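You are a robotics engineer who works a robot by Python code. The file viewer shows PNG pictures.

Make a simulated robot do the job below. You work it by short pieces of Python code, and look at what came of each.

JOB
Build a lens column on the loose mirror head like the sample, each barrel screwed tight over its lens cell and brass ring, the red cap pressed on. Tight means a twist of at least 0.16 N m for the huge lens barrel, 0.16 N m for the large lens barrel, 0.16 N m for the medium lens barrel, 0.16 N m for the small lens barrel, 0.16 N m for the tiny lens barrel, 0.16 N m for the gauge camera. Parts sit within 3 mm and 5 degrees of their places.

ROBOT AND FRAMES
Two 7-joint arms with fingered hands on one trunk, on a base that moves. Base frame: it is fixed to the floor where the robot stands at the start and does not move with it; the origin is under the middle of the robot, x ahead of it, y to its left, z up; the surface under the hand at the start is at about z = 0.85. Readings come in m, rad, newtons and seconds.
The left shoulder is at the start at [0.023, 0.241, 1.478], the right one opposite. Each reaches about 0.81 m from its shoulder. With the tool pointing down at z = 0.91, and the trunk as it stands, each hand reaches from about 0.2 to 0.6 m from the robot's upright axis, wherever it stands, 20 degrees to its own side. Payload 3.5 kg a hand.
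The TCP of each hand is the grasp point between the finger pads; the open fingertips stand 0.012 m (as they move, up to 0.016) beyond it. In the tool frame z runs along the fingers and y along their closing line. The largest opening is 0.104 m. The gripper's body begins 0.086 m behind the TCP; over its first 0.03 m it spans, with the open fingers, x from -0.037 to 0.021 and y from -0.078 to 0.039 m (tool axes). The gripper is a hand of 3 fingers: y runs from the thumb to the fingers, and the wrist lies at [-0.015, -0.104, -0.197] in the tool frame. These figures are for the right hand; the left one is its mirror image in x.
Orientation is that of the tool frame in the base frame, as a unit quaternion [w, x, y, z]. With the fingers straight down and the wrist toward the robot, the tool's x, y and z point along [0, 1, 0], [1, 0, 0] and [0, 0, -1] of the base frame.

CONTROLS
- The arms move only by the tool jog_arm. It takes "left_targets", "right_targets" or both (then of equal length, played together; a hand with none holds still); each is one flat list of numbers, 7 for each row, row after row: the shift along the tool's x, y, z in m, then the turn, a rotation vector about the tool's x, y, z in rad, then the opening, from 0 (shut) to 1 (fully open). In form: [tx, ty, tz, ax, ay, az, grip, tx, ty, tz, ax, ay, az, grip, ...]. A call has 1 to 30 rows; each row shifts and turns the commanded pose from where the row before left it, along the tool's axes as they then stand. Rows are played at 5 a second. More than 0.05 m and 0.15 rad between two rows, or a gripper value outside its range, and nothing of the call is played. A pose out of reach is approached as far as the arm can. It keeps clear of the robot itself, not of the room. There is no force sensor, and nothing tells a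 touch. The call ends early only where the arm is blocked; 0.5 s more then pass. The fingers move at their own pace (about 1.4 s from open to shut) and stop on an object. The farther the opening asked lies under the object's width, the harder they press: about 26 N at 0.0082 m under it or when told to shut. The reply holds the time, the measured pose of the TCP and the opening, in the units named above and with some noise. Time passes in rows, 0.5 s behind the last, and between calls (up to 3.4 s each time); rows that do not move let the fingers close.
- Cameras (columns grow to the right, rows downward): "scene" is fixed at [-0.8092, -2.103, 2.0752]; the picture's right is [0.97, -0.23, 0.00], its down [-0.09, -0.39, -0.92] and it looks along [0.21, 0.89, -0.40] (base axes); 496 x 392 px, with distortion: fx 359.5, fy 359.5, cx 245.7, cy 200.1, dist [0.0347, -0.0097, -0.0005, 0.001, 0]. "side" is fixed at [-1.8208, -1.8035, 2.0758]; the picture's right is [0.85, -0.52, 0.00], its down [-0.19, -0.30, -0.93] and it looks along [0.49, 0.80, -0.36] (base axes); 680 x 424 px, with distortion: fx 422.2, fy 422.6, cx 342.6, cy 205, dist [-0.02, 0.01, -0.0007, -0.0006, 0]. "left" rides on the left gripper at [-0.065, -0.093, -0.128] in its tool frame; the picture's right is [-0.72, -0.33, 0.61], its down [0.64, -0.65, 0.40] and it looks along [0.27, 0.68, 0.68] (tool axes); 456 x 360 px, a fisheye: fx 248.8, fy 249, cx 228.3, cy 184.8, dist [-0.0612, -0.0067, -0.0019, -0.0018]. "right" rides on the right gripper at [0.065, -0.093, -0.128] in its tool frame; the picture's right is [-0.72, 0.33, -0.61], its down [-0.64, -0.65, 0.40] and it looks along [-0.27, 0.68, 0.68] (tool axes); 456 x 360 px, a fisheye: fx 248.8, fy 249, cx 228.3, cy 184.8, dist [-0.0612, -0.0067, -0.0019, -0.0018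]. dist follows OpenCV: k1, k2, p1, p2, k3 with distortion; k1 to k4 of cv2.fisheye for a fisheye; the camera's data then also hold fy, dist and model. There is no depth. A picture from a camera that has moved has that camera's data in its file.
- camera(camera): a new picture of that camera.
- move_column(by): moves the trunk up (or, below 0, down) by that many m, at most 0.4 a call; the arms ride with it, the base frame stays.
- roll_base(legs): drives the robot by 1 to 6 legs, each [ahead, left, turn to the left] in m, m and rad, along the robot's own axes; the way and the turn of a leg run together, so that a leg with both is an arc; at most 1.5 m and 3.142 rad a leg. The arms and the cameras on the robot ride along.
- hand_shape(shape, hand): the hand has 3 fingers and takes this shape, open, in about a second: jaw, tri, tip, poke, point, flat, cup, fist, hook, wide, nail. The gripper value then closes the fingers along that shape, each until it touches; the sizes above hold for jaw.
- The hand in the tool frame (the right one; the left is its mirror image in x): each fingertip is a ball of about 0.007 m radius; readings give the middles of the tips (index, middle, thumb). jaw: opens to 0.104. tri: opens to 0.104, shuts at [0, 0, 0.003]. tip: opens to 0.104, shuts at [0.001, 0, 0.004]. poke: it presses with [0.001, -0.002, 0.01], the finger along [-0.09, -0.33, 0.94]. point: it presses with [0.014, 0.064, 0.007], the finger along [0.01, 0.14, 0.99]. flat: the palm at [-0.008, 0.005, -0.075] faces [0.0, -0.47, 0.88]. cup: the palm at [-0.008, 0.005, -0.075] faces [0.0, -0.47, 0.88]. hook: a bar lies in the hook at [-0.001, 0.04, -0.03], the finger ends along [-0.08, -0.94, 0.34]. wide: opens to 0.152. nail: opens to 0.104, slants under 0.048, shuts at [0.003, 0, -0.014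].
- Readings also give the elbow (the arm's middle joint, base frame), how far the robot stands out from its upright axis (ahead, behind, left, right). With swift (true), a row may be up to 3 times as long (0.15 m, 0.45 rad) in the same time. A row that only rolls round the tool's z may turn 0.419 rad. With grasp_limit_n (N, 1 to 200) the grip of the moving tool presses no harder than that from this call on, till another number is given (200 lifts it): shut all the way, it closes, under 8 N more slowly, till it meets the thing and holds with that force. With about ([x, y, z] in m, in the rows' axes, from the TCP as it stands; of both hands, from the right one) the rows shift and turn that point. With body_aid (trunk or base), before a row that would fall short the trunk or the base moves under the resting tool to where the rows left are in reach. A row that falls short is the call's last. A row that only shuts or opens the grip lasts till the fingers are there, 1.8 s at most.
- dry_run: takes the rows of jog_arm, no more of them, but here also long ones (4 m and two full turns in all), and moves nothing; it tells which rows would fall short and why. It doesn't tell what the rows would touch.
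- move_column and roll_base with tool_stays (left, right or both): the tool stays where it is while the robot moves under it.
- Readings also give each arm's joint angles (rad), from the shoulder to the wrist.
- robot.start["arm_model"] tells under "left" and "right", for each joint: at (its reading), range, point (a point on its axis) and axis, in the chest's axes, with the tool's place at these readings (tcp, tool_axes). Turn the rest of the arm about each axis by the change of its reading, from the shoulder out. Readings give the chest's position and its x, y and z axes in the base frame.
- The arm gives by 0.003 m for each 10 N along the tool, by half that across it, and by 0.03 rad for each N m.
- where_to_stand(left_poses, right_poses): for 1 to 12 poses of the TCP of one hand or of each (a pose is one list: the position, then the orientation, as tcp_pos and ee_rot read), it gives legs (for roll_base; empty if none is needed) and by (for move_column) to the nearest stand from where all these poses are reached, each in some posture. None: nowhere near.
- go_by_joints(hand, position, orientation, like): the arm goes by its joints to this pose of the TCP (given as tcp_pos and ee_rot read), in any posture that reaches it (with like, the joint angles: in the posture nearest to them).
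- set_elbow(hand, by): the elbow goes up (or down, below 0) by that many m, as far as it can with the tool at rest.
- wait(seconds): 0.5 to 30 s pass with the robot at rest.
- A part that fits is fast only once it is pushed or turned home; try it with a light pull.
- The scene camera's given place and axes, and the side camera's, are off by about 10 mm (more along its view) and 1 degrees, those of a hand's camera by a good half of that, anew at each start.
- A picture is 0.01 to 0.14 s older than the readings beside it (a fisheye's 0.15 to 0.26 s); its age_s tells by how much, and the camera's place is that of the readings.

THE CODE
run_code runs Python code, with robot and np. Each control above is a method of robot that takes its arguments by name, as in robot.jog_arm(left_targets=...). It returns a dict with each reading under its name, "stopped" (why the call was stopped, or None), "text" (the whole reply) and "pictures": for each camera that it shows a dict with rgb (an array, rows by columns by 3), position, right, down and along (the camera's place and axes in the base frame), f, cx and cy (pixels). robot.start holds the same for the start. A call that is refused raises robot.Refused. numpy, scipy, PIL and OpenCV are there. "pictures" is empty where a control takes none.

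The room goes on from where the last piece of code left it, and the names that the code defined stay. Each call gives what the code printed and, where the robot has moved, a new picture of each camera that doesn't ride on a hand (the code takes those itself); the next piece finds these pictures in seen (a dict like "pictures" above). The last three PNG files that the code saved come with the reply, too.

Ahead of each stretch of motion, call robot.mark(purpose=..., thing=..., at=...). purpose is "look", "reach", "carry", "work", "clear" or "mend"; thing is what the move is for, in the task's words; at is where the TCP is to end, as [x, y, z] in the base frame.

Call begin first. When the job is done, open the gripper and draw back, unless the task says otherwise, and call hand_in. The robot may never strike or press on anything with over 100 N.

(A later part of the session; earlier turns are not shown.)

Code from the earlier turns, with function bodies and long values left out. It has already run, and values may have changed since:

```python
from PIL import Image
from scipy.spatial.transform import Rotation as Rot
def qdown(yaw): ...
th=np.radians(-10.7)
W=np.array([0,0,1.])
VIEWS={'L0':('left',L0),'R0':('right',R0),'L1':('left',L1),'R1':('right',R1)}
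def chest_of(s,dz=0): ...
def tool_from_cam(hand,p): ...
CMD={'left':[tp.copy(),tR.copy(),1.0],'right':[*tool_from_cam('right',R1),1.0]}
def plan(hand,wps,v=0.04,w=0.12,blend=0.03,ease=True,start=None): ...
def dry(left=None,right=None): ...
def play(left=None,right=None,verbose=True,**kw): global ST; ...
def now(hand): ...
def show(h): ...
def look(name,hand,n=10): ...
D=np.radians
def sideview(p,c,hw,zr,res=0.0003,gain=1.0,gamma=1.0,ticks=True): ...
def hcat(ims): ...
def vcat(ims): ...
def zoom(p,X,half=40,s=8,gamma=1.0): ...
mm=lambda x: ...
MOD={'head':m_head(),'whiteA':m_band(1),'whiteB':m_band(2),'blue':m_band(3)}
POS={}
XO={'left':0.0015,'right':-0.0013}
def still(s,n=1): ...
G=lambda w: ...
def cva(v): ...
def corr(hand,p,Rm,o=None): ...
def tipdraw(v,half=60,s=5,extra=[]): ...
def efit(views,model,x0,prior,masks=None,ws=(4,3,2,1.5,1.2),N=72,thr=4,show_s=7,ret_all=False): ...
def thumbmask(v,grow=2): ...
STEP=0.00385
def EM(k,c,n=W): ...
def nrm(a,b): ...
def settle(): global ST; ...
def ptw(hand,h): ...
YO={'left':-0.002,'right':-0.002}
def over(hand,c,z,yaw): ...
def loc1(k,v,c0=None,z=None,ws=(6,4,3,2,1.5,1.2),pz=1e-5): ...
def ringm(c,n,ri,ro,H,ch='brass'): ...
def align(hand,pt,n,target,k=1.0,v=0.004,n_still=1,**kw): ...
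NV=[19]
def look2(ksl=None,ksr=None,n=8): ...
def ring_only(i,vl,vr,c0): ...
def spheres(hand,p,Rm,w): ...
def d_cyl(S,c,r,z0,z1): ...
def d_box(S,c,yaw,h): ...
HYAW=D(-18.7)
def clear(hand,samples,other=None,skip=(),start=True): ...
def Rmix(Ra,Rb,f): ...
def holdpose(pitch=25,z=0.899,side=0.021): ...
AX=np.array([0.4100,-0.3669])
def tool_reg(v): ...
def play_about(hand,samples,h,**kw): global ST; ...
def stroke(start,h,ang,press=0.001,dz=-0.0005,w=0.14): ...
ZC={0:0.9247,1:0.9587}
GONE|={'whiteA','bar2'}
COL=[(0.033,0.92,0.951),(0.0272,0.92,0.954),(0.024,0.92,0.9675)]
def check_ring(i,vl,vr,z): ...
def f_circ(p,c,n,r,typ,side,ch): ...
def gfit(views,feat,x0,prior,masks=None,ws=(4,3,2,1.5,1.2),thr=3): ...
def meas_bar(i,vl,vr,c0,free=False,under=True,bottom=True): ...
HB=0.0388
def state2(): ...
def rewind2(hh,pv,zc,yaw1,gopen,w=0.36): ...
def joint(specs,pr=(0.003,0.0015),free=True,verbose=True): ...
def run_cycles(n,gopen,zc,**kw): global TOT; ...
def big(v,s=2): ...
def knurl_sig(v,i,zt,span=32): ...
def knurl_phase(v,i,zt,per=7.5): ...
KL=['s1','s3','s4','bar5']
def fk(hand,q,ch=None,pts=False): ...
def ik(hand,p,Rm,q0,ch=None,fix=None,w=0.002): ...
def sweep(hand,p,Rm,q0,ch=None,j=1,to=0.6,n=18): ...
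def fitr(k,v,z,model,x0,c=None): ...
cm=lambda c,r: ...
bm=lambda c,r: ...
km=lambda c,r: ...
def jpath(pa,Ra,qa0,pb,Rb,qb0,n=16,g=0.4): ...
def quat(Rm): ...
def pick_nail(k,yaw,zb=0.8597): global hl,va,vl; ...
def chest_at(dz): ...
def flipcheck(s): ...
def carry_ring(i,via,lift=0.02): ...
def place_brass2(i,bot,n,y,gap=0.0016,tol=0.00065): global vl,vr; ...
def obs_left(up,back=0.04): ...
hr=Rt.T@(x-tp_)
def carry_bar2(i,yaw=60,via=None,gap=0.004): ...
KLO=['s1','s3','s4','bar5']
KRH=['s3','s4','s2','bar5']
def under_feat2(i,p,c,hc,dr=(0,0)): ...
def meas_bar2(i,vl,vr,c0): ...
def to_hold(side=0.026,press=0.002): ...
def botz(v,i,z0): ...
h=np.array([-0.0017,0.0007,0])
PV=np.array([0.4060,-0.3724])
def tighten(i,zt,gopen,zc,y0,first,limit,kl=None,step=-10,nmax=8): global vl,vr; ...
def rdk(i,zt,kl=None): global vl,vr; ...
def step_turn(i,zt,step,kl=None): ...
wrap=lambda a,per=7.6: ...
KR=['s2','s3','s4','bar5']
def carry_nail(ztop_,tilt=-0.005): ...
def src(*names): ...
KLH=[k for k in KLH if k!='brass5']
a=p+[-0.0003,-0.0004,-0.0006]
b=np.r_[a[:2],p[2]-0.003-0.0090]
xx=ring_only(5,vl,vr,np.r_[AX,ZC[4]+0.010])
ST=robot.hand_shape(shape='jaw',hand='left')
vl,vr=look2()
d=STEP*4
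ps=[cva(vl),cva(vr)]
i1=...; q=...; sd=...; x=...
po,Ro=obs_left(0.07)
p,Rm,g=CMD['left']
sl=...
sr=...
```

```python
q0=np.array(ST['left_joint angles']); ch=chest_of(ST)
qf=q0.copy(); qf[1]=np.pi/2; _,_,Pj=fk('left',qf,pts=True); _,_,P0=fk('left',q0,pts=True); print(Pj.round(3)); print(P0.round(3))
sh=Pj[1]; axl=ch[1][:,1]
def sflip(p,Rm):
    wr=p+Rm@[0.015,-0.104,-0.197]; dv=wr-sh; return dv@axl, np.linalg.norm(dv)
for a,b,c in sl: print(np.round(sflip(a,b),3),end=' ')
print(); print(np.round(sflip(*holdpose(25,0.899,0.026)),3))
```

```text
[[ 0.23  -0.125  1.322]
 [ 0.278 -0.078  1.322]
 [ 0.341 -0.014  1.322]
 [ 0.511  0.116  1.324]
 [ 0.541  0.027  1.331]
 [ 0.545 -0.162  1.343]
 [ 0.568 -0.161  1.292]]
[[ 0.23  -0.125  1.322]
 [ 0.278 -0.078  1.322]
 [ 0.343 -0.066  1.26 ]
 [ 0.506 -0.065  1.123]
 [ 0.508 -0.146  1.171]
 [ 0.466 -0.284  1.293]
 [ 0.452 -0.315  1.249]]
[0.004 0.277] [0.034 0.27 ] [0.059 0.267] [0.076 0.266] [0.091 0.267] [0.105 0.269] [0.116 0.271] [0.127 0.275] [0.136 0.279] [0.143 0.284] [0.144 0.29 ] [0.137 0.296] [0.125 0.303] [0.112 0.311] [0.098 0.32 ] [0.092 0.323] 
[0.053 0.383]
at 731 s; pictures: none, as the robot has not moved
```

```python
from scipy.optimize import minimize
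def colclear(hand,p,Rm,g):
    S=spheres(hand,p,Rm,g*0.104); return min(min(d_cyl(S,AX,*c).min() for c in COL),d_box(S,np.r_[AX,0.886],HYAW,np.array([0.039,0.039,0.035])).min())
def mkpath(x,start,end,g=(1.0,1.0,1.0)):
    p,Rm,_=start; po,Ro=end
    R1=Rmix(Rm,Ro,0.33)@Rot.from_rotvec(x[6:9]).as_matrix(); R2=Rmix(Rm,Ro,0.67)@Rot.from_rotvec(x[9:12]).as_matrix()
    return [(p+(po-p)*0.33+x[0:3],R1,g[0]),(p+(po-p)*0.67+x[3:6],R2,g[1]),(po,Ro,g[2])]
def pathcost(x,start,end,lat=0.095,cl=0.016,det=False):
    w=mkpath(x,start,end); pts=[start]+w; c=0; L=0; m=[1,-1,1]
    for a,b in zip(pts[:-1],pts[1:]):
        L+=np.hypot(np.linalg.norm(b[0]-a[0]),0.25*np.linalg.norm(Rot.from_matrix(a[1].T@b[1]).as_rotvec()))
        for f in(0.25,0.5,0.75,1):
            p=a[0]+(b[0]-a[0])*f; Rm=Rmix(a[1],b[1],f); l,dd=sflip(p,Rm); k=colclear('left',p,Rm,1.0)
            c+=400*max(0,l-lat)**2+400*max(0,0.252-dd)**2+1500*max(0,cl-k)**2; m=[min(m[0],k),max(m[1],l),min(m[2],dd)]
    return (L,c,m) if det else L+c
st=tuple(CMD['left']); en=obs_left(0.07); best=None
for x0 in (np.r_[0.02,0.03,0.03,0.02,0.02,0.02,np.zeros(6)],np.r_[0.05,0.0,0.03,0.04,0.0,0.0,np.zeros(6)],np.r_[-0.02,0.05,0.0,-0.02,0.03,-0.02,np.zeros(6)]):
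    r=minimize(pathcost,x0,args=(st,en),method='BFGS',options=dict(maxiter=30,eps=1e-4)); print(r.fun,r.x.round(3),pathcost(r.x,st,en,det=True))
    if best is None or r.fun<best.fun: best=r
sl=plan('left',mkpath(best.x,st,en),v=0.035,w=0.13); clear('left',sl,sr); dry(sl); flipcheck(sl)
```

```text
0.47901731729370495 [-0.008 -0.011  0.004 -0.018 -0.03   0.036  0.034  0.037  0.06   0.267
  0.272  0.42 ] (np.float64(0.4789948561402263), np.float64(2.246115347862478e-05), [np.float64(0.015877631285374557), np.float64(0.09489255329769601), np.float64(0.27771452717658834)])
0.4782409506089547 [-0.004 -0.007  0.009 -0.008 -0.014  0.018  0.066  0.073  0.098  0.119
  0.139  0.187] (np.float64(0.4782261951041311), np.float64(1.4755504823587611e-05), [np.float64(0.015980367688131037), np.float64(0.09518826419813395), np.float64(0.2765218932188882)])
0.4812466796593955 [ 0.021  0.021 -0.04   0.013  0.003  0.    -0.349 -0.291 -0.576 -0.103
 -0.016 -0.144] (np.float64(0.4812466796593955), 0, [np.float64(0.021235928149351827), np.float64(0.09483745057651481), np.float64(0.27296524693041657)])
left rows 16 wrist 0.277..0.323 column 16@8 other 37@3 cube 43@16
dry every row is in reach
flip dist [49, 44, 38, 34, 29, 26, 23, 21, 19, 18, 18, 19, 20, 22, 25, 26] q end [-0.58  0.19  0.22  2.17  1.32 -0.72  0.14]
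at 731 s; pictures: scene, side
```

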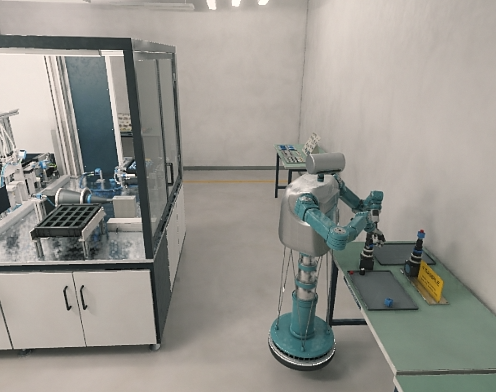

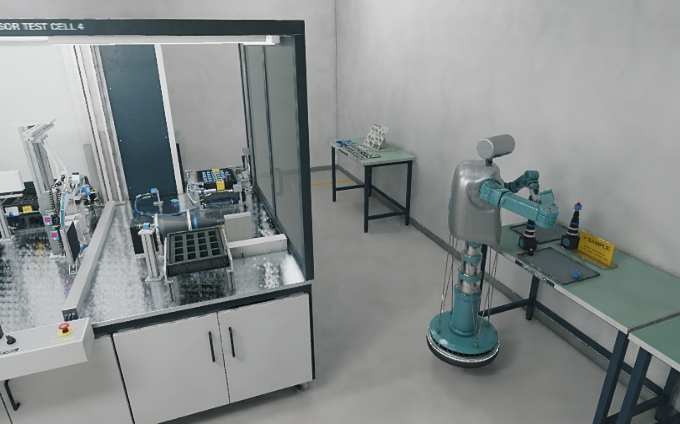

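```python
r=minimize(pathcost,best.x,args=(st,en,0.095,0.024),method='BFGS',options=dict(maxiter=30,eps=1e-4)); print(r.x.round(3),pathcost(r.x,st,en,det=True))
sl=plan('left',mkpath(r.x,st,en),v=0.035,w=0.13)
YW=0; pb,Rb=over('right',POS['bar5'],0.8931-0.007+0.022,YW); gb=G(0.042)
sr=plan('right',[(np.r_[0.322,-0.495,1.0],qdown(D(2)),gb),(pb+[0,-0.004,0.022],Rb,gb),(pb,Rb,gb)],v=0.022)
clear('left',sl,sr); clear('right',sr,sl); dry(sl,sr); flipcheck(sl); print([mm(a).round(0).tolist() for a,b,c in sl])
```

```text
[-0.001 -0.013  0.008 -0.006 -0.029  0.03   0.054  0.062  0.082  0.202
  0.224  0.319] (np.float64(0.47895654258136233), np.float64(7.309939972696926e-06), [np.float64(0.023952446223506015), np.float64(0.09513518450329732), np.float64(0.2805271206825973)])
left rows 16 wrist 0.281..0.323 column 22@10 cube 43@16 other 48@3
right rows 11 wrist 0.313..0.368 bar5 7@11 cube 23@11 column 26@11 cap 38@11 tray 42@11 other 51@3
dry every row is in reach
dry every row is in reach
flip dist [50, 45, 40, 35, 32, 29, 26, 23, 21, 20, 19, 20, 21, 23, 25, 26] q end [-0.58  0.19  0.22  2.17  1.32 -0.72  0.14]
[[409.0, -373.0, 1089.0], [411.0, -371.0, 1081.0], [413.0, -369.0, 1072.0], [416.0, -368.0, 1064.0], [418.0, -366.0, 1056.0], [420.0, -364.0, 1048.0], [422.0, -361.0, 1039.0], [424.0, -356.0, 1031.0], [426.0, -350.0, 1023.0], [428.0, -345.0, 1014.0], [430.0, -339.0, 1006.0], [431.0, -333.0, 997.0], [433.0, -328.0, 989.0], [435.0, -322.0, 981.0], [437.0, -316.0, 972.0], [438.0, -314.0, 969.0]]
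at 731 s; pictures: scene, side
```

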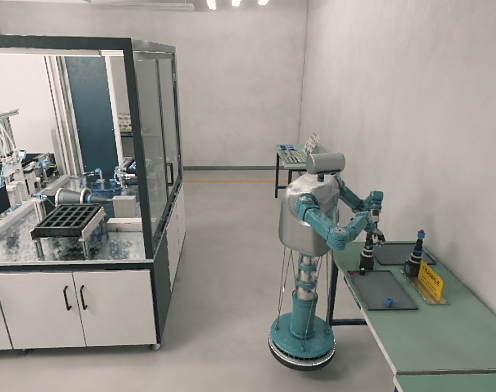

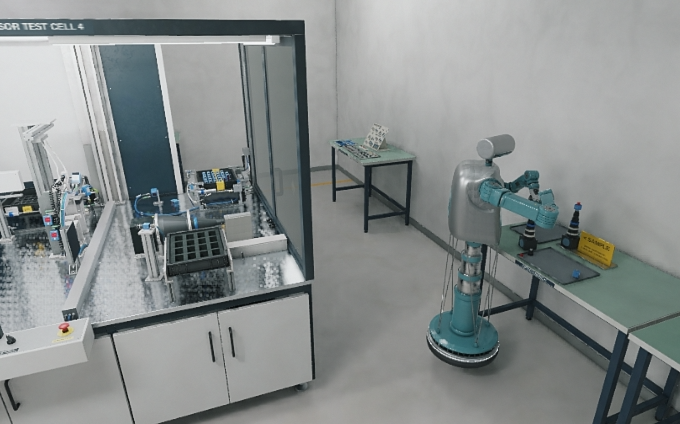

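```python
robot.mark(purpose='reach',thing='tiny lens barrel',at=[float(v) for v in pb-[0,0,0.022]])
play(still(sl,1),sr); settle(); show('left'); show('right')
vl,vr=look2(); x,im=loc1('bar5',vr,z=0.8931); print(mm(POS['bar5']))
hcat([im,big(vr,1),big(vl,1)]).save('a.png')
```

```text
left t 734.5 pos [ 0.438  -0.3145  0.9695] meas-cmd mm [ 0.5 -0.6  0.5] rot mrad [0.6 5.1 2.4] w 0.1023 q [-0.58  0.22  0.21  2.17  1.32 -0.7   0.16]
right t 734.5 pos [ 0.3373 -0.4449  0.9103] meas-cmd mm [1.4 0.7 2.2] rot mrad [ 3.4 -6.9 14.2] w 0.0427 q [ 1.01  0.43 -1.69  1.98  0.37 -1.06  0.99]
left t 735.0 pos [ 0.4378 -0.3145  0.9696] meas-cmd mm [ 0.2 -0.7  0.6] rot mrad [1.3 4.3 0.9] w 0.1023 q [-0.58  0.22  0.21  2.17  1.32 -0.7   0.16]
right t 735.0 pos [ 0.3373 -0.445   0.9103] meas-cmd mm [1.4 0.6 2.2] rot mrad [ 3.3 -7.  14.2] w 0.0427 q [ 1.01  0.43 -1.69  1.98  0.37 -1.06  0.99]
bar5 R181 [ 334.42 -447.05  893.1 ] (137, 0.14)
[ 334.89 -447.65  892.72]
at 735 s; pictures: scene, side, a.png
```

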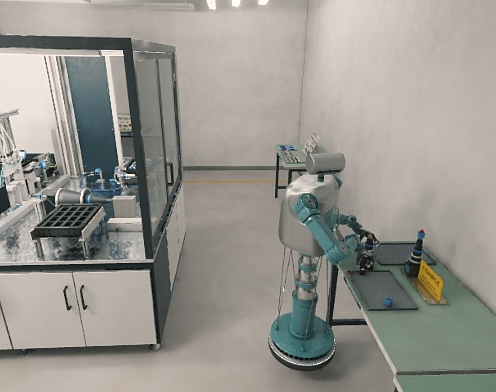

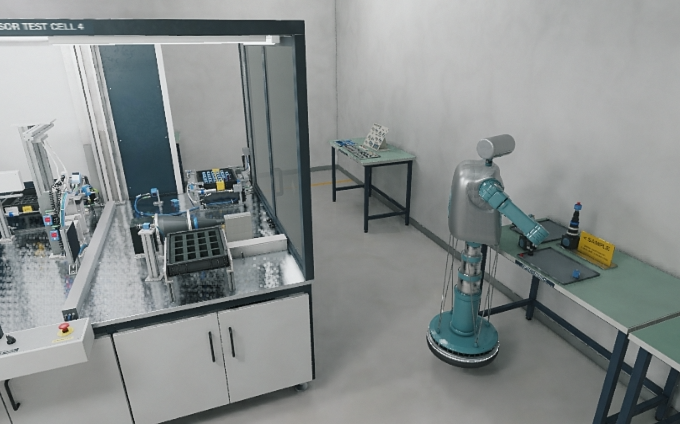

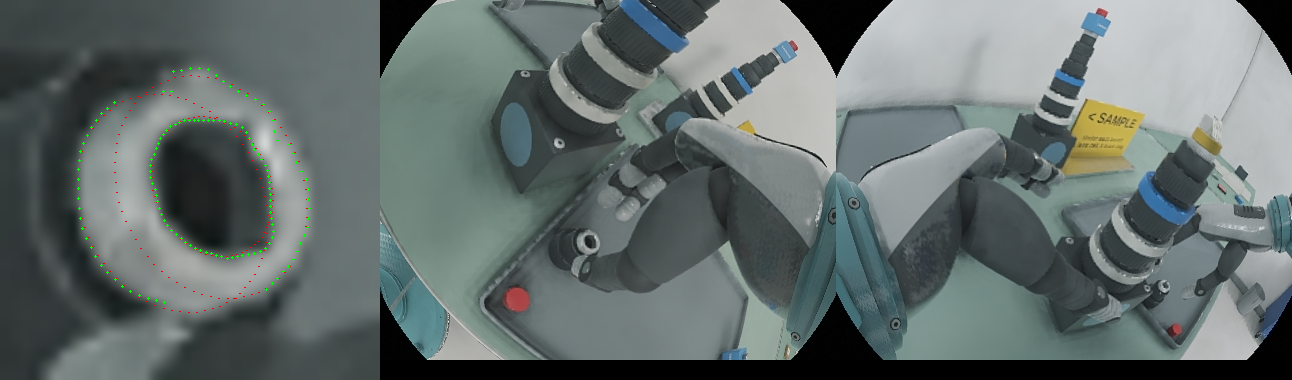

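```python
VCAP=[vl,vr]
POS['bar5']=np.array([0.3346,-0.4473,0.8931])
pc,Rc=corr('right',*over('right',POS['bar5'],0.8931-0.0068,YW)); g=CMD['right'][2]
play(right=still(plan('right',[(pc+[0,0,0.004],Rc,g),(pc,Rc,g)],v=0.012,blend=0.004),0)); 
play(right=[(pc,Rc,0.0)],grasp_limit_n=10); 
NV[0]+=1; v='R%d'%NV[0]; look(v,'right'); x,im=loc1('bar5',v,z=0.8931); tp_,Rt=tool_from_cam('right',VIEWS[v][1]); hr=Rt.T@(x-tp_); print('bar in tool',mm(hr),ST['right_fingertips'])
GONE.add('bar5'); KL=[k for k in KL if k!='bar5']; KR=[k for k in KR if k!='bar5']; KLH=[k for k in KLH if k!='bar5']; KRH=[k for k in KRH if k!='bar5']
hcat([im,tipdraw(v,60,4)]).save('a.png'); print(KL,KR,KLH,KRH,KLO)
```

```text
right t 736.3 pos [ 0.3349 -0.4442  0.8871] meas-cmd mm [0.7 1.7 3.1] rot mrad [ 2.6 -0.4 12.7] w 0.0427 q [ 0.96  0.41 -1.7   1.92  0.32 -1.03  1.  ]
right t 737.8 pos [ 0.3348 -0.4443  0.8872] meas-cmd mm [0.6 1.6 3.2] rot mrad [ 2.6 -0.1 12.8] w 0.0195 q [ 0.96  0.41 -1.7   1.92  0.32 -1.04  1.  ]
bar5 R182 [ 333.06 -446.93  893.1 ] (116, 0.16)
bar in tool [-2.61 -1.81 -5.87] [[0.0057, 0.0146, 0.0027], [-0.0107, 0.0151, 0.0037], [0.0003, -0.0175, 0.0021]]
['s1', 's3', 's4'] ['s2', 's3', 's4'] ['s1', 's3', 's4'] ['s3', 's4', 's2'] ['s1', 's3', 's4', 'bar5']
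at 738 s; pictures: scene, side, a.png
```

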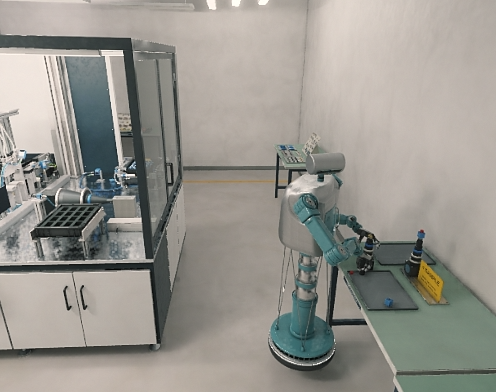

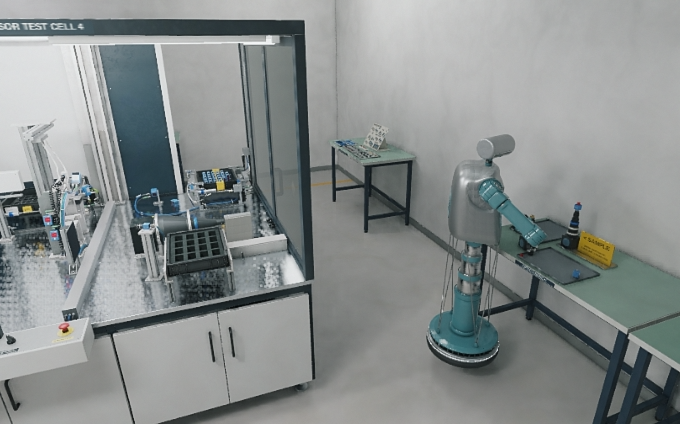

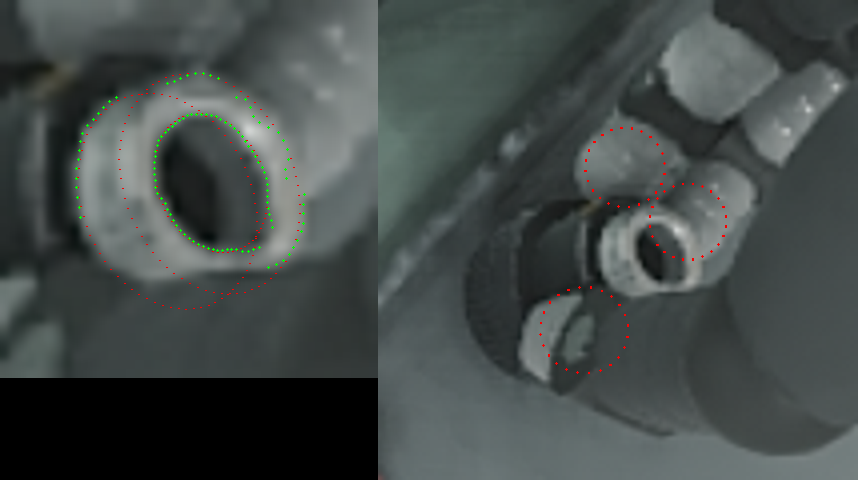

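```python
KLO=['s1','s3','s4']
s=carry_bar2(5,yaw=60,via=(0.352,-0.428),gap=0.004)
```

```text
right rows 15 wrist 0.328..0.431 tray 18@0 cube 23@0 column 23@15 cap 32@0
dry every row is in reach
[(103, 867), (103, 897), (100, 926), (96, 956), (92, 985), (88, 1014), (84, 1044), (80, 1073), (69, 1088), (52, 1088), (34, 1088), (17, 1088), (2, 1086), (2, 1076), (2, 1072)]
at 738 s; pictures: scene, side
```

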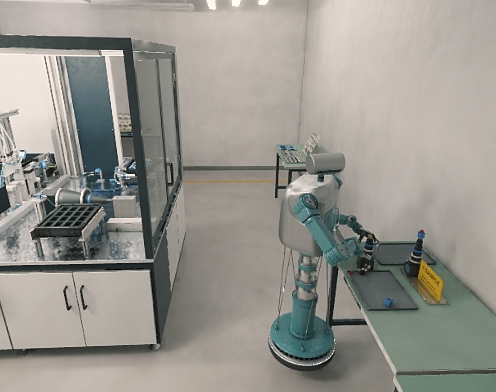

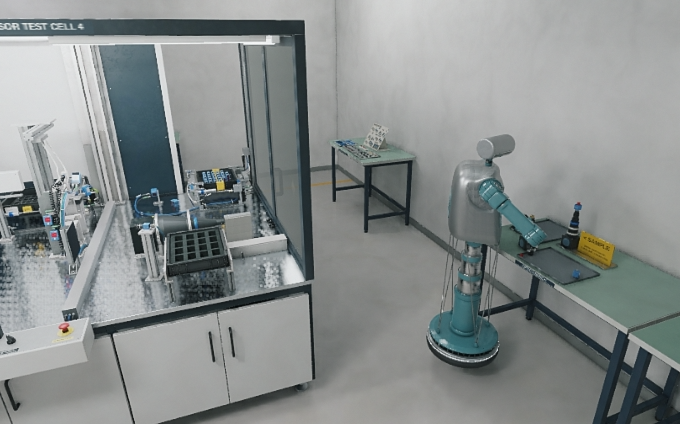

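```python
robot.mark(purpose='carry',thing='tiny lens barrel',at=[float(AX[0]),float(AX[1]),1.092])
play(right=still(s,1)); settle(); show('right')
vl,vr=look2(); joint([(vl,KLO),(vr,KR)],verbose=False)
bot,n,y=meas_bar2(5,vl,vr,ptw('right',hr))
hcat([Image.open('a.png'),vcat([sideview(cva(v),AX,0.03,(1.045,1.12),0.00018,gamma=.6) for v in (vl,vr)])]).save('a.png'); hcat([big(vl,1),big(vr,1)]).save('b.png')
```

```text
right t 741.2 pos [ 0.405  -0.368   1.1076] meas-cmd mm [0.5 2.  3. ] rot mrad [ 4.6 -4.2  9.8] w 0.0172 q [ 1.46  0.12 -1.45  1.67  1.63 -1.07 -0.35]
right t 741.7 pos [ 0.4048 -0.3679  1.1077] meas-cmd mm [0.2 2.  3.1] rot mrad [ 4.8 -4.5  9.3] w 0.0172 q [ 1.46  0.12 -1.45  1.67  1.63 -1.07 -0.35]
bar top [ 408.07 -369.89 1112.51] tilt [10.    6.97] (223, 0.18) | collar [ 4.05710e+02 -3.71840e+02  1.06149e+03 -0.00000e+00 -5.20000e-01] (178, 0.11) -AX [-0.36 -0.18] | bottom-target [ 1.97  1.89 12.73]
at 742 s; pictures: scene, side, a.png, b.png
```

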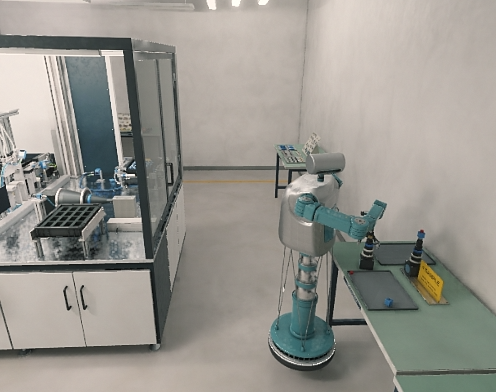

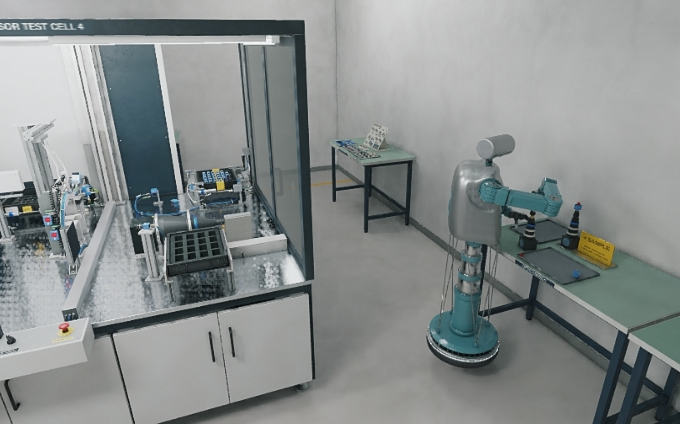

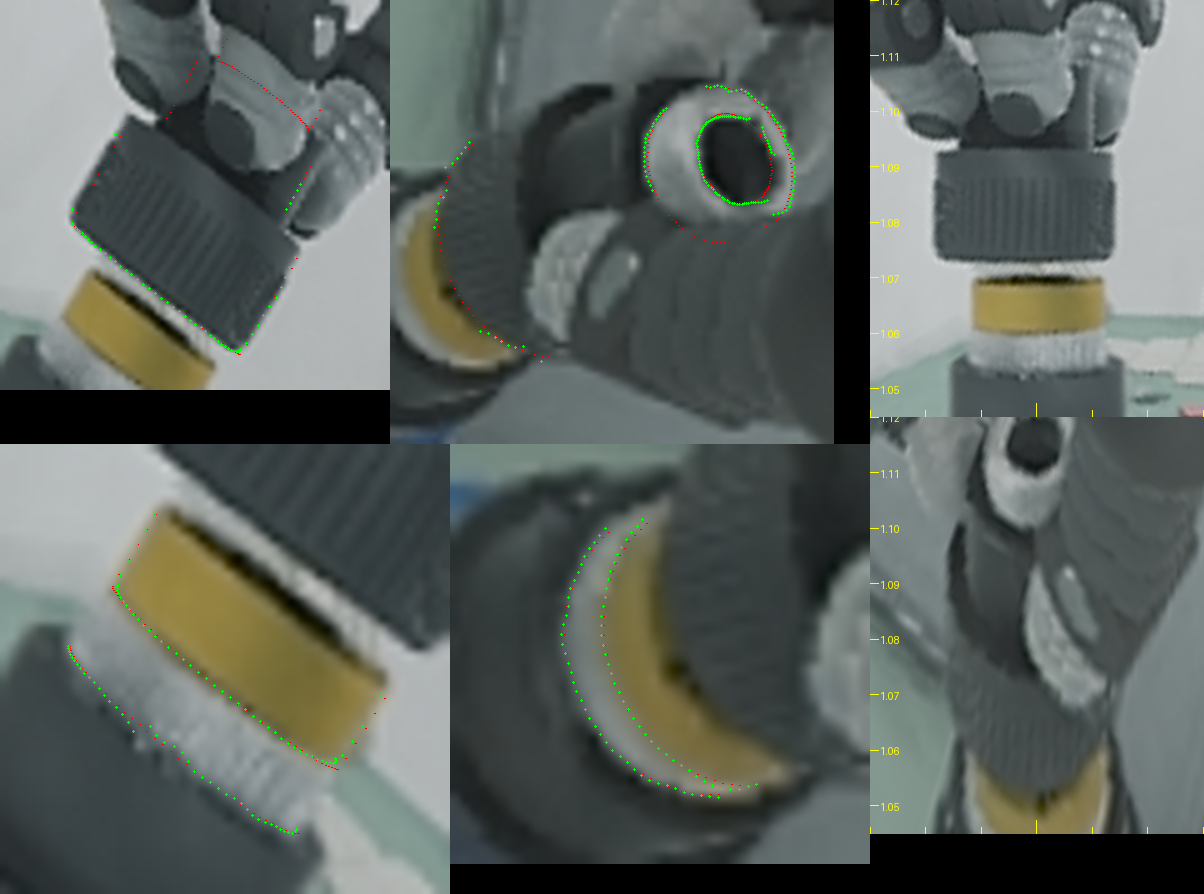

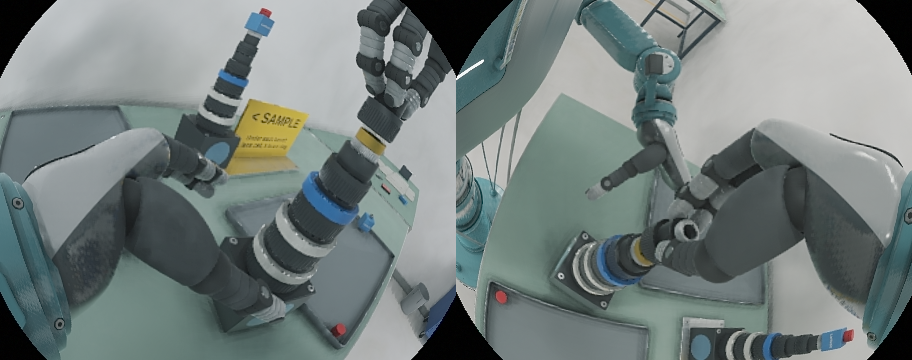

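```python
align('right',bot,n,y+[0,0,0.0119],k=0.6); settle(); show('right')
vl,vr=look2(); joint([(vl,KLO),(vr,KR)],verbose=False)
bot,n,y=meas_bar2(5,vl,vr,np.r_[AX,ZC[4]+0.0119+HB])
hcat([Image.open('a.png'),vcat([sideview(cva(v),AX,0.03,(1.045,1.12),0.00018,gamma=.6) for v in (vl,vr)])]).save('a.png')
```

```text
right t 742.8 pos [ 0.4015 -0.3699  1.108 ] meas-cmd mm [-0.9  2.1  4.2] rot mrad [ 8.7 -0.8  8. ] w 0.0172 q [ 1.45  0.14 -1.45  1.69  1.63 -1.06 -0.35]
bar top [ 405.56 -371.82 1111.64] tilt [15.27  0.89] (231, 0.22) | collar [ 4.05890e+02 -3.71670e+02  1.06153e+03 -1.00000e-02 -7.30000e-01] (165, 0.11) -AX [-0.16  0.01] | bottom-target [-0.92  0.11 11.82]
at 743 s; pictures: scene, side, a.png
```

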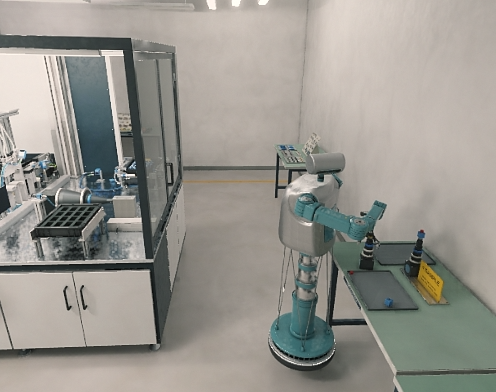

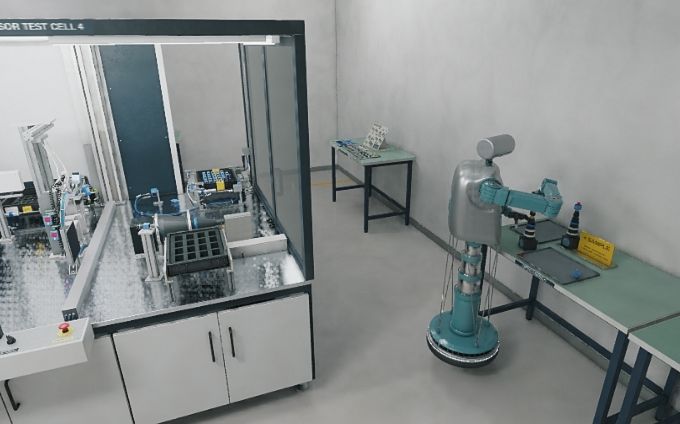

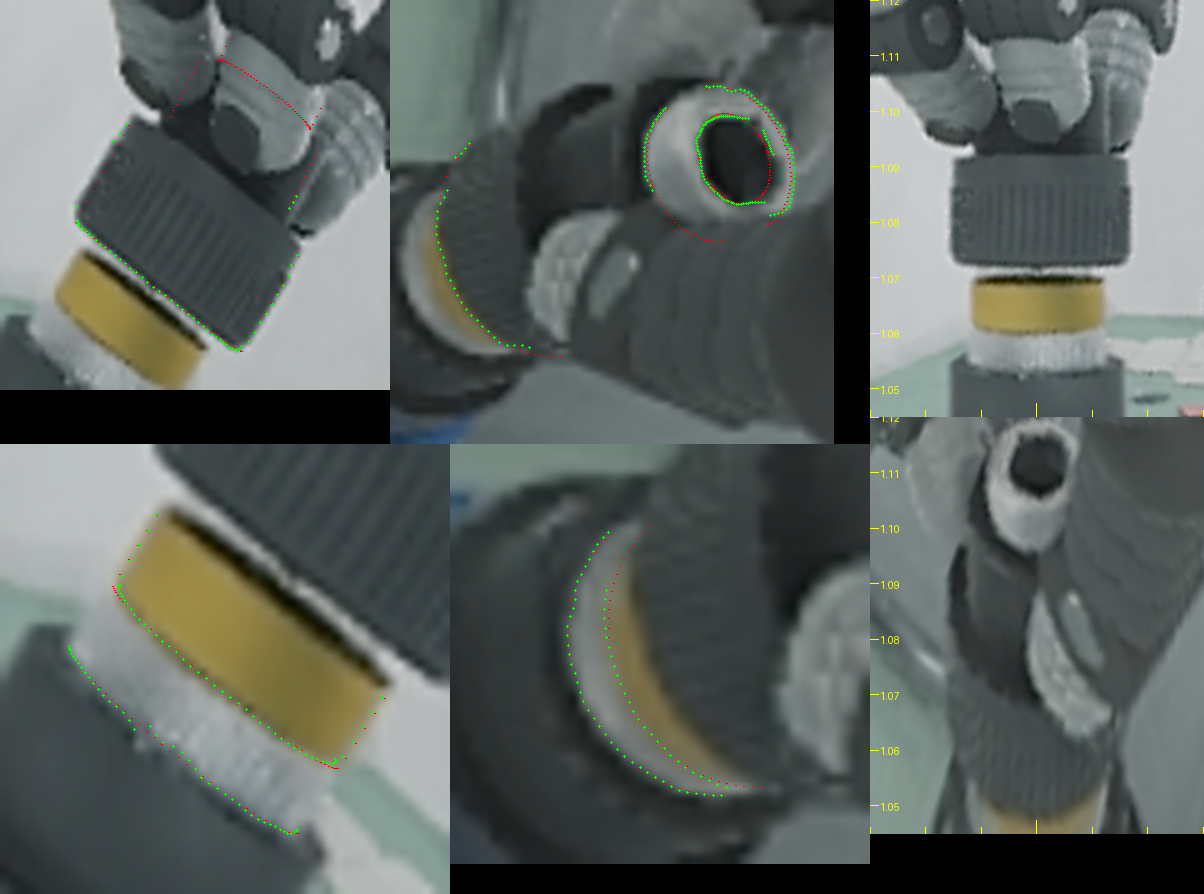

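```python
p,Rm,g=CMD['right']; a=p+[0.0006,-0.0001,-0.0005]; b=np.r_[a[:2],p[2]-0.0143]
play(right=still([(a,Rm,g),(a,Rm,g)]+plan('right',[(b,None,None)],v=0.0025,ease=False,start=(a,Rm,g)),1),verbose=False); settle(); show('right')
vl,vr=look2(); joint([(vl,KLO),(vr,KR)],verbose=False)
bot,n,y=meas_bar(5,vl,vr,np.r_[AX,ZC[4]+0.0366],under=False)
hcat([Image.open('a.png'),vcat([sideview(cva(v),AX,0.03,(1.035,1.11),0.00018,gamma=.6) for v in (vl,vr)])]).save('a.png')
```

```text
right t 745.2 pos [ 0.4035 -0.3707  1.0919] meas-cmd mm [0.5 1.3 2.4] rot mrad [ 6.6 -1.1  9.1] w 0.0171 q [ 1.43  0.13 -1.46  1.68  1.61 -1.05 -0.37]
bar top [ 405.96 -372.01 1097.64] tilt [ 6.89 56.02] sd [0.1  0.08 0.07 5.33 5.85] (211, 0.26) | under [ 406.24 -372.01 1061.  ] None -AX [0. 0.] | bottom-under [-0.54 -2.17 -2.09]
at 745 s; pictures: scene, side, a.png
```

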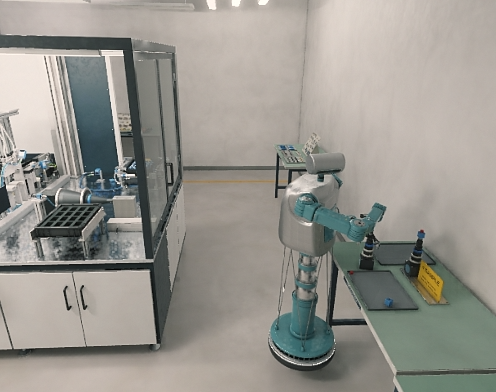

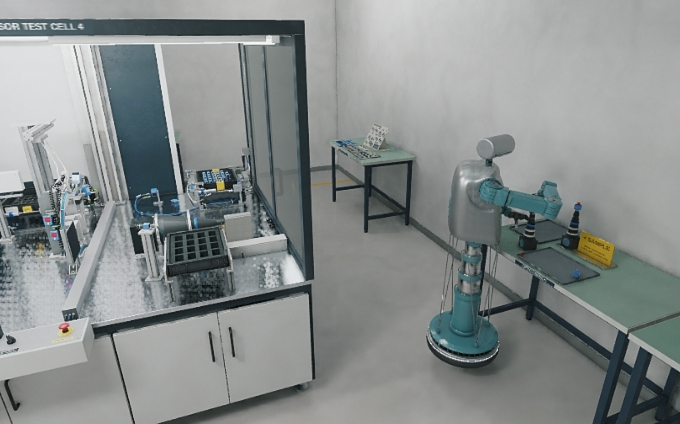

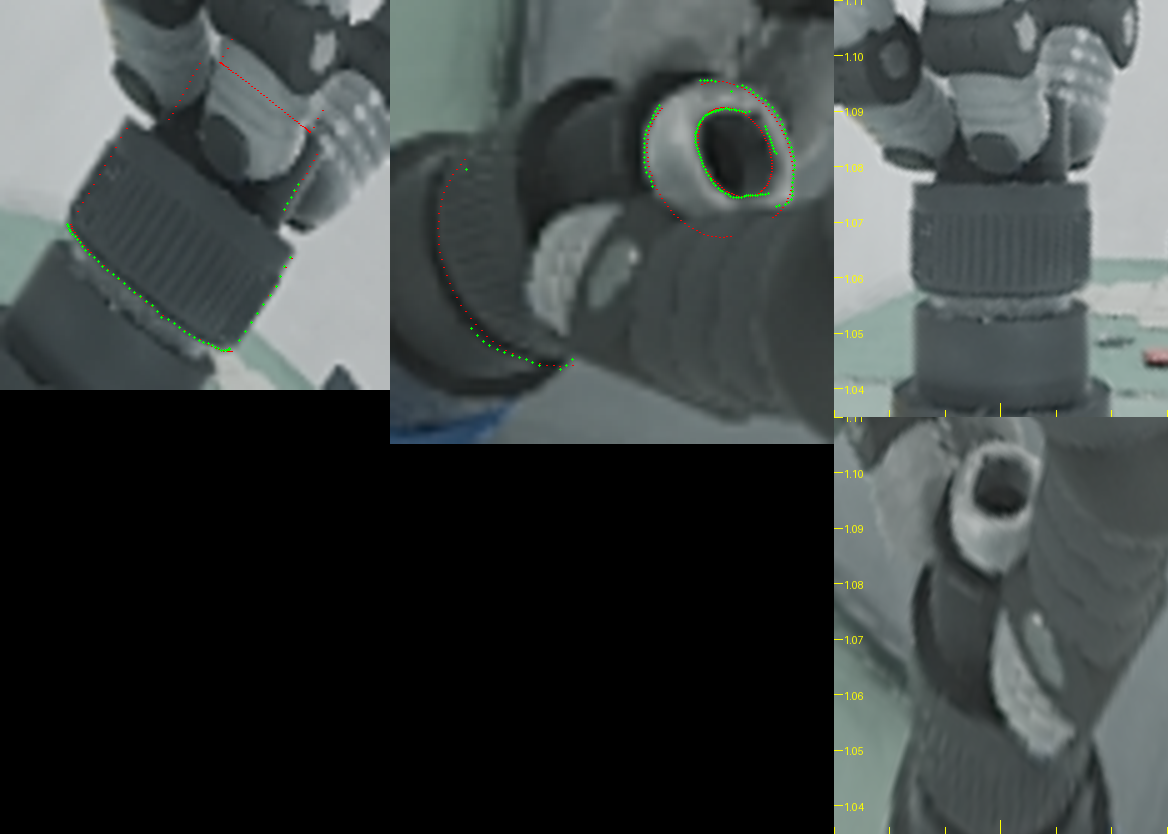

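```python
COL.append((0.0157,0.92,1.078))
e=to_hold(); print(np.degrees(HYAW),mm(AX)); big('L%d'%NV[0]).save('a.png')
```

```text
left rows 6 wrist 0.323..0.383 cube 9@6 tray 26@6 column 26@5
dry every row is in reach
left t 747.4 pos [ 0.4207 -0.3516  0.8997] meas-cmd mm [ 0.3 -0.1 -0.1] rot mrad [2.3 3.5 3.9] w 0.1023 q [-0.48  0.24 -0.    1.91  1.42 -0.5  -0.06]
head in left tool [-9.61 -3.21 22.57]
-27.66560359936891 [ 406.1  -371.85]
at 747 s; pictures: scene, side, a.png
```

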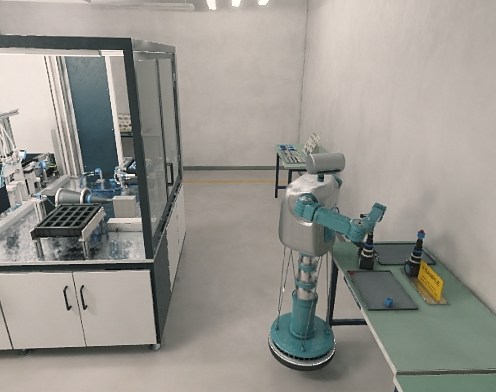

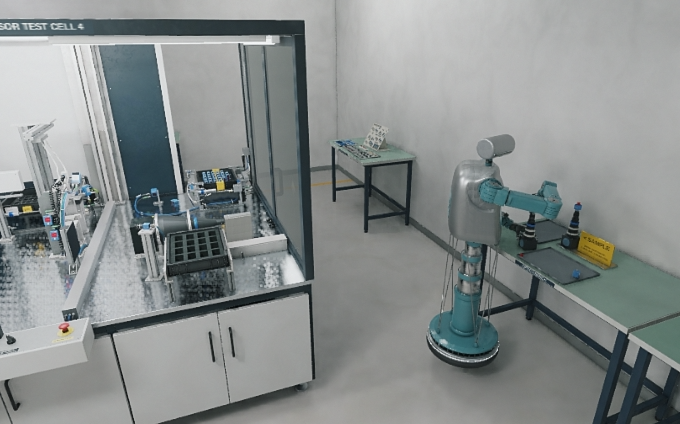

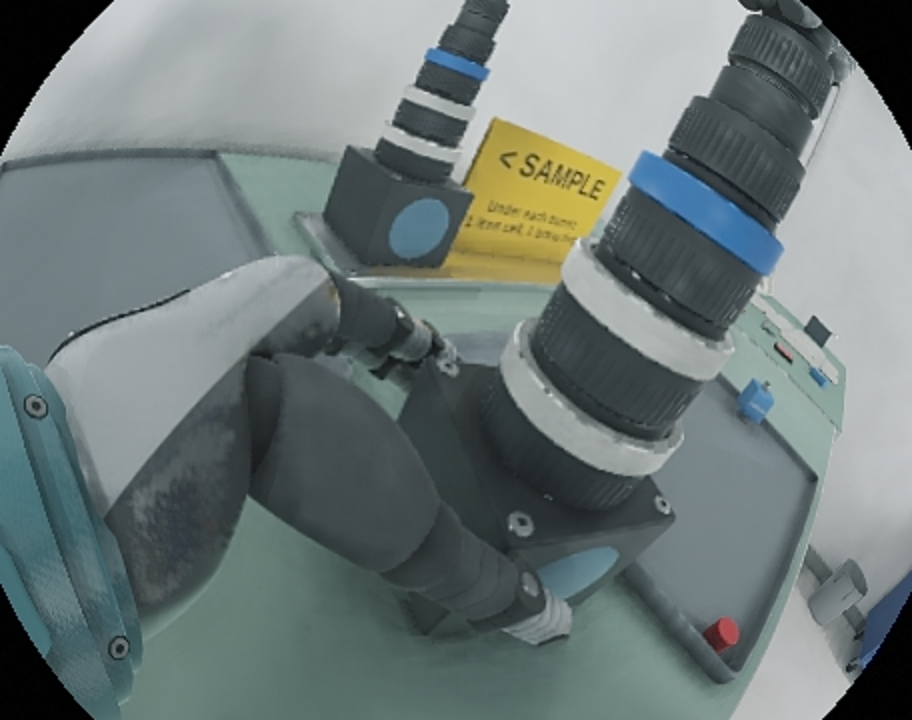

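```python
robot.mark(purpose='work',thing='tiny lens barrel, screw it on while holding the mirror head',at=[float(v) for v in CMD['right'][0]])
p,Rm,g=CMD['left']
play([(p,Rm,0.0)],grasp_limit_n=22); play(still([(p-[0,0,0.001],Rm,0.0),(p-[0,0,0.002],Rm,0.0)],0)); settle()
r0=state2(); LB=r0[0]
vl,vr=look2(); joint([(vl,KLH),(vr,KRH)],verbose=False); print(mm(AX),np.degrees(HYAW))
tp_,Rt=now('right'); x,sd,q,im=efit([cva(vr)],lambda x:EM('bar5',x[:3]),[*AX,1.0972],[.003,.003,.0003],masks=[thumbmask(vr)],ws=(3,2,1.5,1.2)); tr,Rr=tool_reg(vr); hh=Rr.T@(x-tr); print('bar top',mm(x),'in tool',mm(hh),'axis in cmd tool',mm(CMD['right'][1].T@(np.r_[AX,1.097]-CMD['right'][0])))
s=stroke(tuple(CMD['right']),hh,-115,press=0.0012); dry(right=s); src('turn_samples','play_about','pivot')
```

```text
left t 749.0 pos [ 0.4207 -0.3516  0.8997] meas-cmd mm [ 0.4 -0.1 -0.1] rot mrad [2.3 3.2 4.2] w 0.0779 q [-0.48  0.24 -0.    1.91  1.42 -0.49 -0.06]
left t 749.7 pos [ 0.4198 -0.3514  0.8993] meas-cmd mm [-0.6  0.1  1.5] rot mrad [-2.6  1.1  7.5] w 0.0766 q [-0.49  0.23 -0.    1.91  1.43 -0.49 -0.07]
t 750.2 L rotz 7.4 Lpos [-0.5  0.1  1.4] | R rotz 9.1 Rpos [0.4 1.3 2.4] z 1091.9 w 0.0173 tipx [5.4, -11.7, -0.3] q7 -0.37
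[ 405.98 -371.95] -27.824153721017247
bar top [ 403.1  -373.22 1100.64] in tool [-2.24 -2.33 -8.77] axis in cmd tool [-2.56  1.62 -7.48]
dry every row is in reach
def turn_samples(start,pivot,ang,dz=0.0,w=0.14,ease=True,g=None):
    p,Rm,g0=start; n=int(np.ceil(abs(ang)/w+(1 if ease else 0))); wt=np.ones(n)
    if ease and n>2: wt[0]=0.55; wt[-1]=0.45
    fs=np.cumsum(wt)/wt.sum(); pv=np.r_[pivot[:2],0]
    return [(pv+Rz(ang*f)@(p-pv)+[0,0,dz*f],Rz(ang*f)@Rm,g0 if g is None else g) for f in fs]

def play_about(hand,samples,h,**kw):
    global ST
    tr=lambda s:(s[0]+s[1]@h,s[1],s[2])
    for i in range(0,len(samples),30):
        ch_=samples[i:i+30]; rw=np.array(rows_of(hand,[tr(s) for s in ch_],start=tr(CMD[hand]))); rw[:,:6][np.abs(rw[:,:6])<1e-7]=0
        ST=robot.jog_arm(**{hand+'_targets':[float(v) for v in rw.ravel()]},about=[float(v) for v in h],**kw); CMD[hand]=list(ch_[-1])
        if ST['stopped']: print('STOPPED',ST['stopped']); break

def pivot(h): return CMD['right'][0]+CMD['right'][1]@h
at 750 s; pictures: scene, side
```

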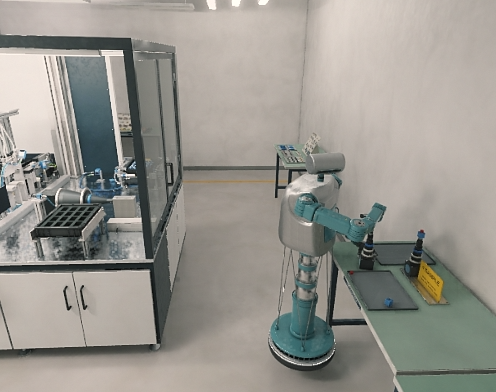

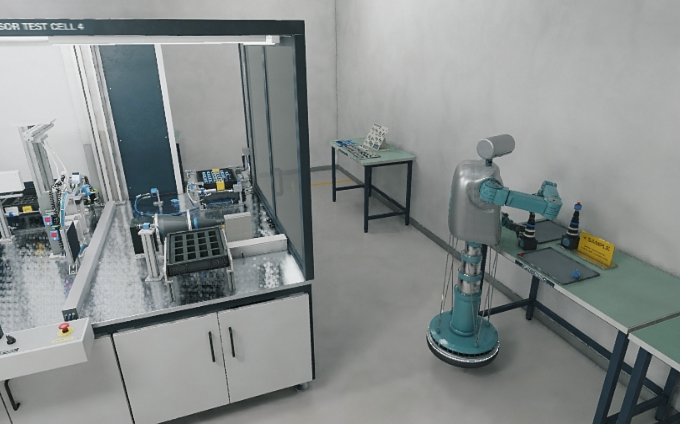

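```python
hh=np.array([-0.0024,0.0011,0])
def footz(v):
    p=cva(v); x,sd,q,im=gfit([p],lambda x,j,p:[f_circ(p,np.r_[AX,x[0]]+x[1]*np.array([np.cos(HYAW),np.sin(HYAW),0]),W,0.0155,1,'near_dn','red')],[1.058,0],[.003,.001],ws=(3,2,1.5,1.2)); return mm(x),q
va0=vl
s=stroke(tuple(CMD['right']),hh,-115,press=0.0012)
play_about('right',still(s,1),hh); settle(); state2(); TOT=115
vl,vr=look2(); joint([(vl,KLH),(vr,KRH)],verbose=False); print(mm(AX),np.degrees(HYAW))
hcat([sideview(cva(v),AX,0.025,(1.035,1.085),0.00012,gamma=.6) for v in (va0,vl)]+[zoom(cva(vr),np.r_[AX,1.09],50,4)]).save('a.png')
```

```text
t 754.4 L rotz 5.8 Lpos [-1.   0.7  2.5] | R rotz 7.7 Rpos [1.6 0.1 5. ] z 1092.8 w 0.0173 tipx [5.4, -10.5, 1.1] q7 2.06
[ 405.53 -371.89] -28.2476957647062
at 754 s; pictures: scene, side, a.png
```

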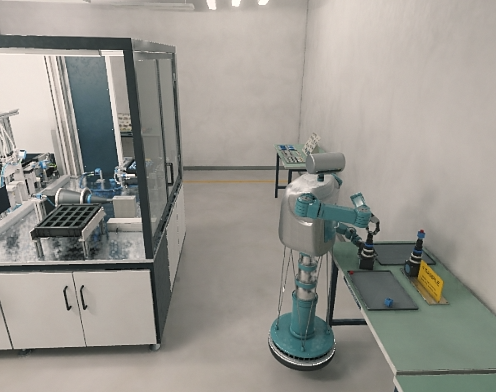

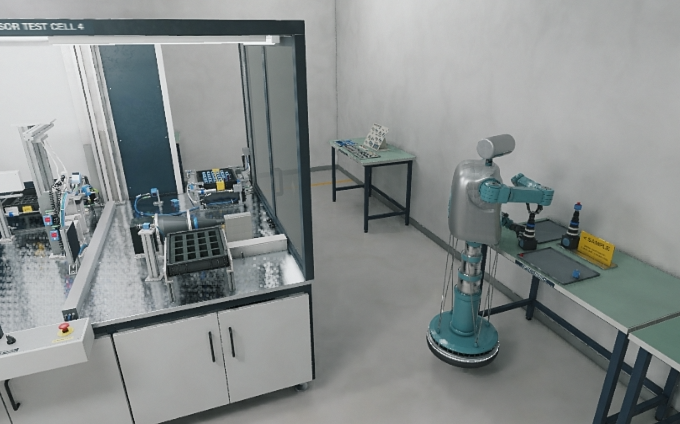

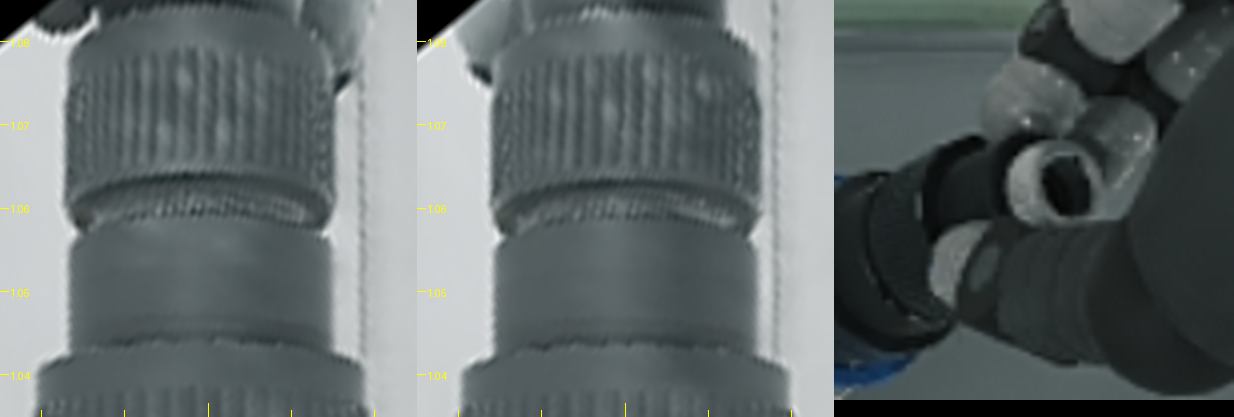

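```python
PV=AX+np.array([0.0004,-0.0005]); print(PV,h)
go5=G(0.042); zc5=1.0968-0.026
s1=rewind2(h,PV,zc5,125,go5); dry(right=s1); clear('right',s1,[CMD['left']],skip=('column',))
```

```text
[ 0.40592966 -0.37239474] [-0.0017  0.0007  0.    ]
dry every row is in reach
right rows 12 wrist 0.370..0.543 chest 37@0
at 754 s; pictures: scene, side
```

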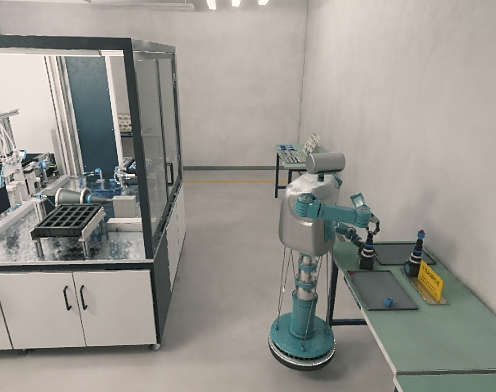

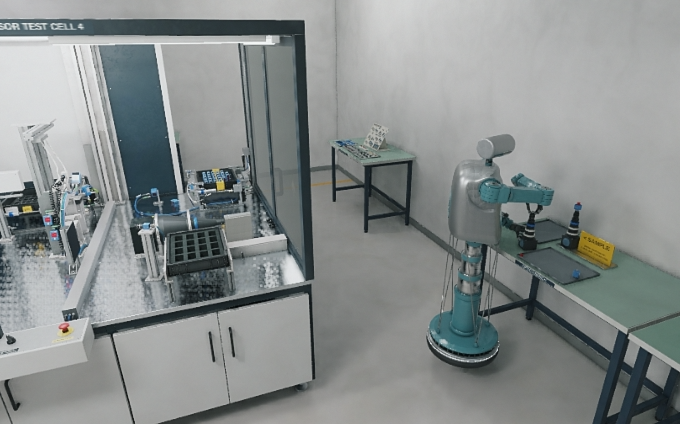

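```python
va0=vl
run_cycles(2,go5,zc5,limit=10); settle()
vl,vr=look2(); joint([(vl,KLH),(vr,KRH)],verbose=False); print(mm(AX),np.degrees(HYAW))
hcat([sideview(cva(v),AX,0.025,(1.035,1.085),0.00012,gamma=.6) for v in (va0,vl)]+[zoom(cva(vr),np.r_[AX,1.08],50,4)]).save('a.png')
```

```text
gripped: t 759.8 L rotz 6.0 Lpos [-1.   0.5  2.5] | R rotz 11.7 Rpos [-0.2  1.3  4.4] z 1075.2 w 0.0264 tipx [6.3, -10.6, 0.3] q7 -1.74
turned:  t 763.2 L rotz 5.9 Lpos [0.1 0.4 2.1] | R rotz 19.5 Rpos [ 0.  -1.   4.4] z 1074.2 w 0.0251 tipx [6.4, -10.9, 0.3] q7 2.04
gripped: t 768.2 L rotz 7.5 Lpos [1.5 0.4 2.6] | R rotz 8.5 Rpos [-0.5  1.5  4.6] z 1074.9 w 0.0268 tipx [6.4, -10.8, 0.3] q7 -1.74
turned:  t 771.8 L rotz 6.4 Lpos [1.6 0.6 2.5] | R rotz 15.8 Rpos [-0.8 -0.4  5.1] z 1074.4 w 0.0254 tipx [5.8, -10.8, 0.4] q7 2.06
total 475
[ 405.44 -371.51] -28.730901528026592
at 772 s; pictures: scene, side, a.png
```

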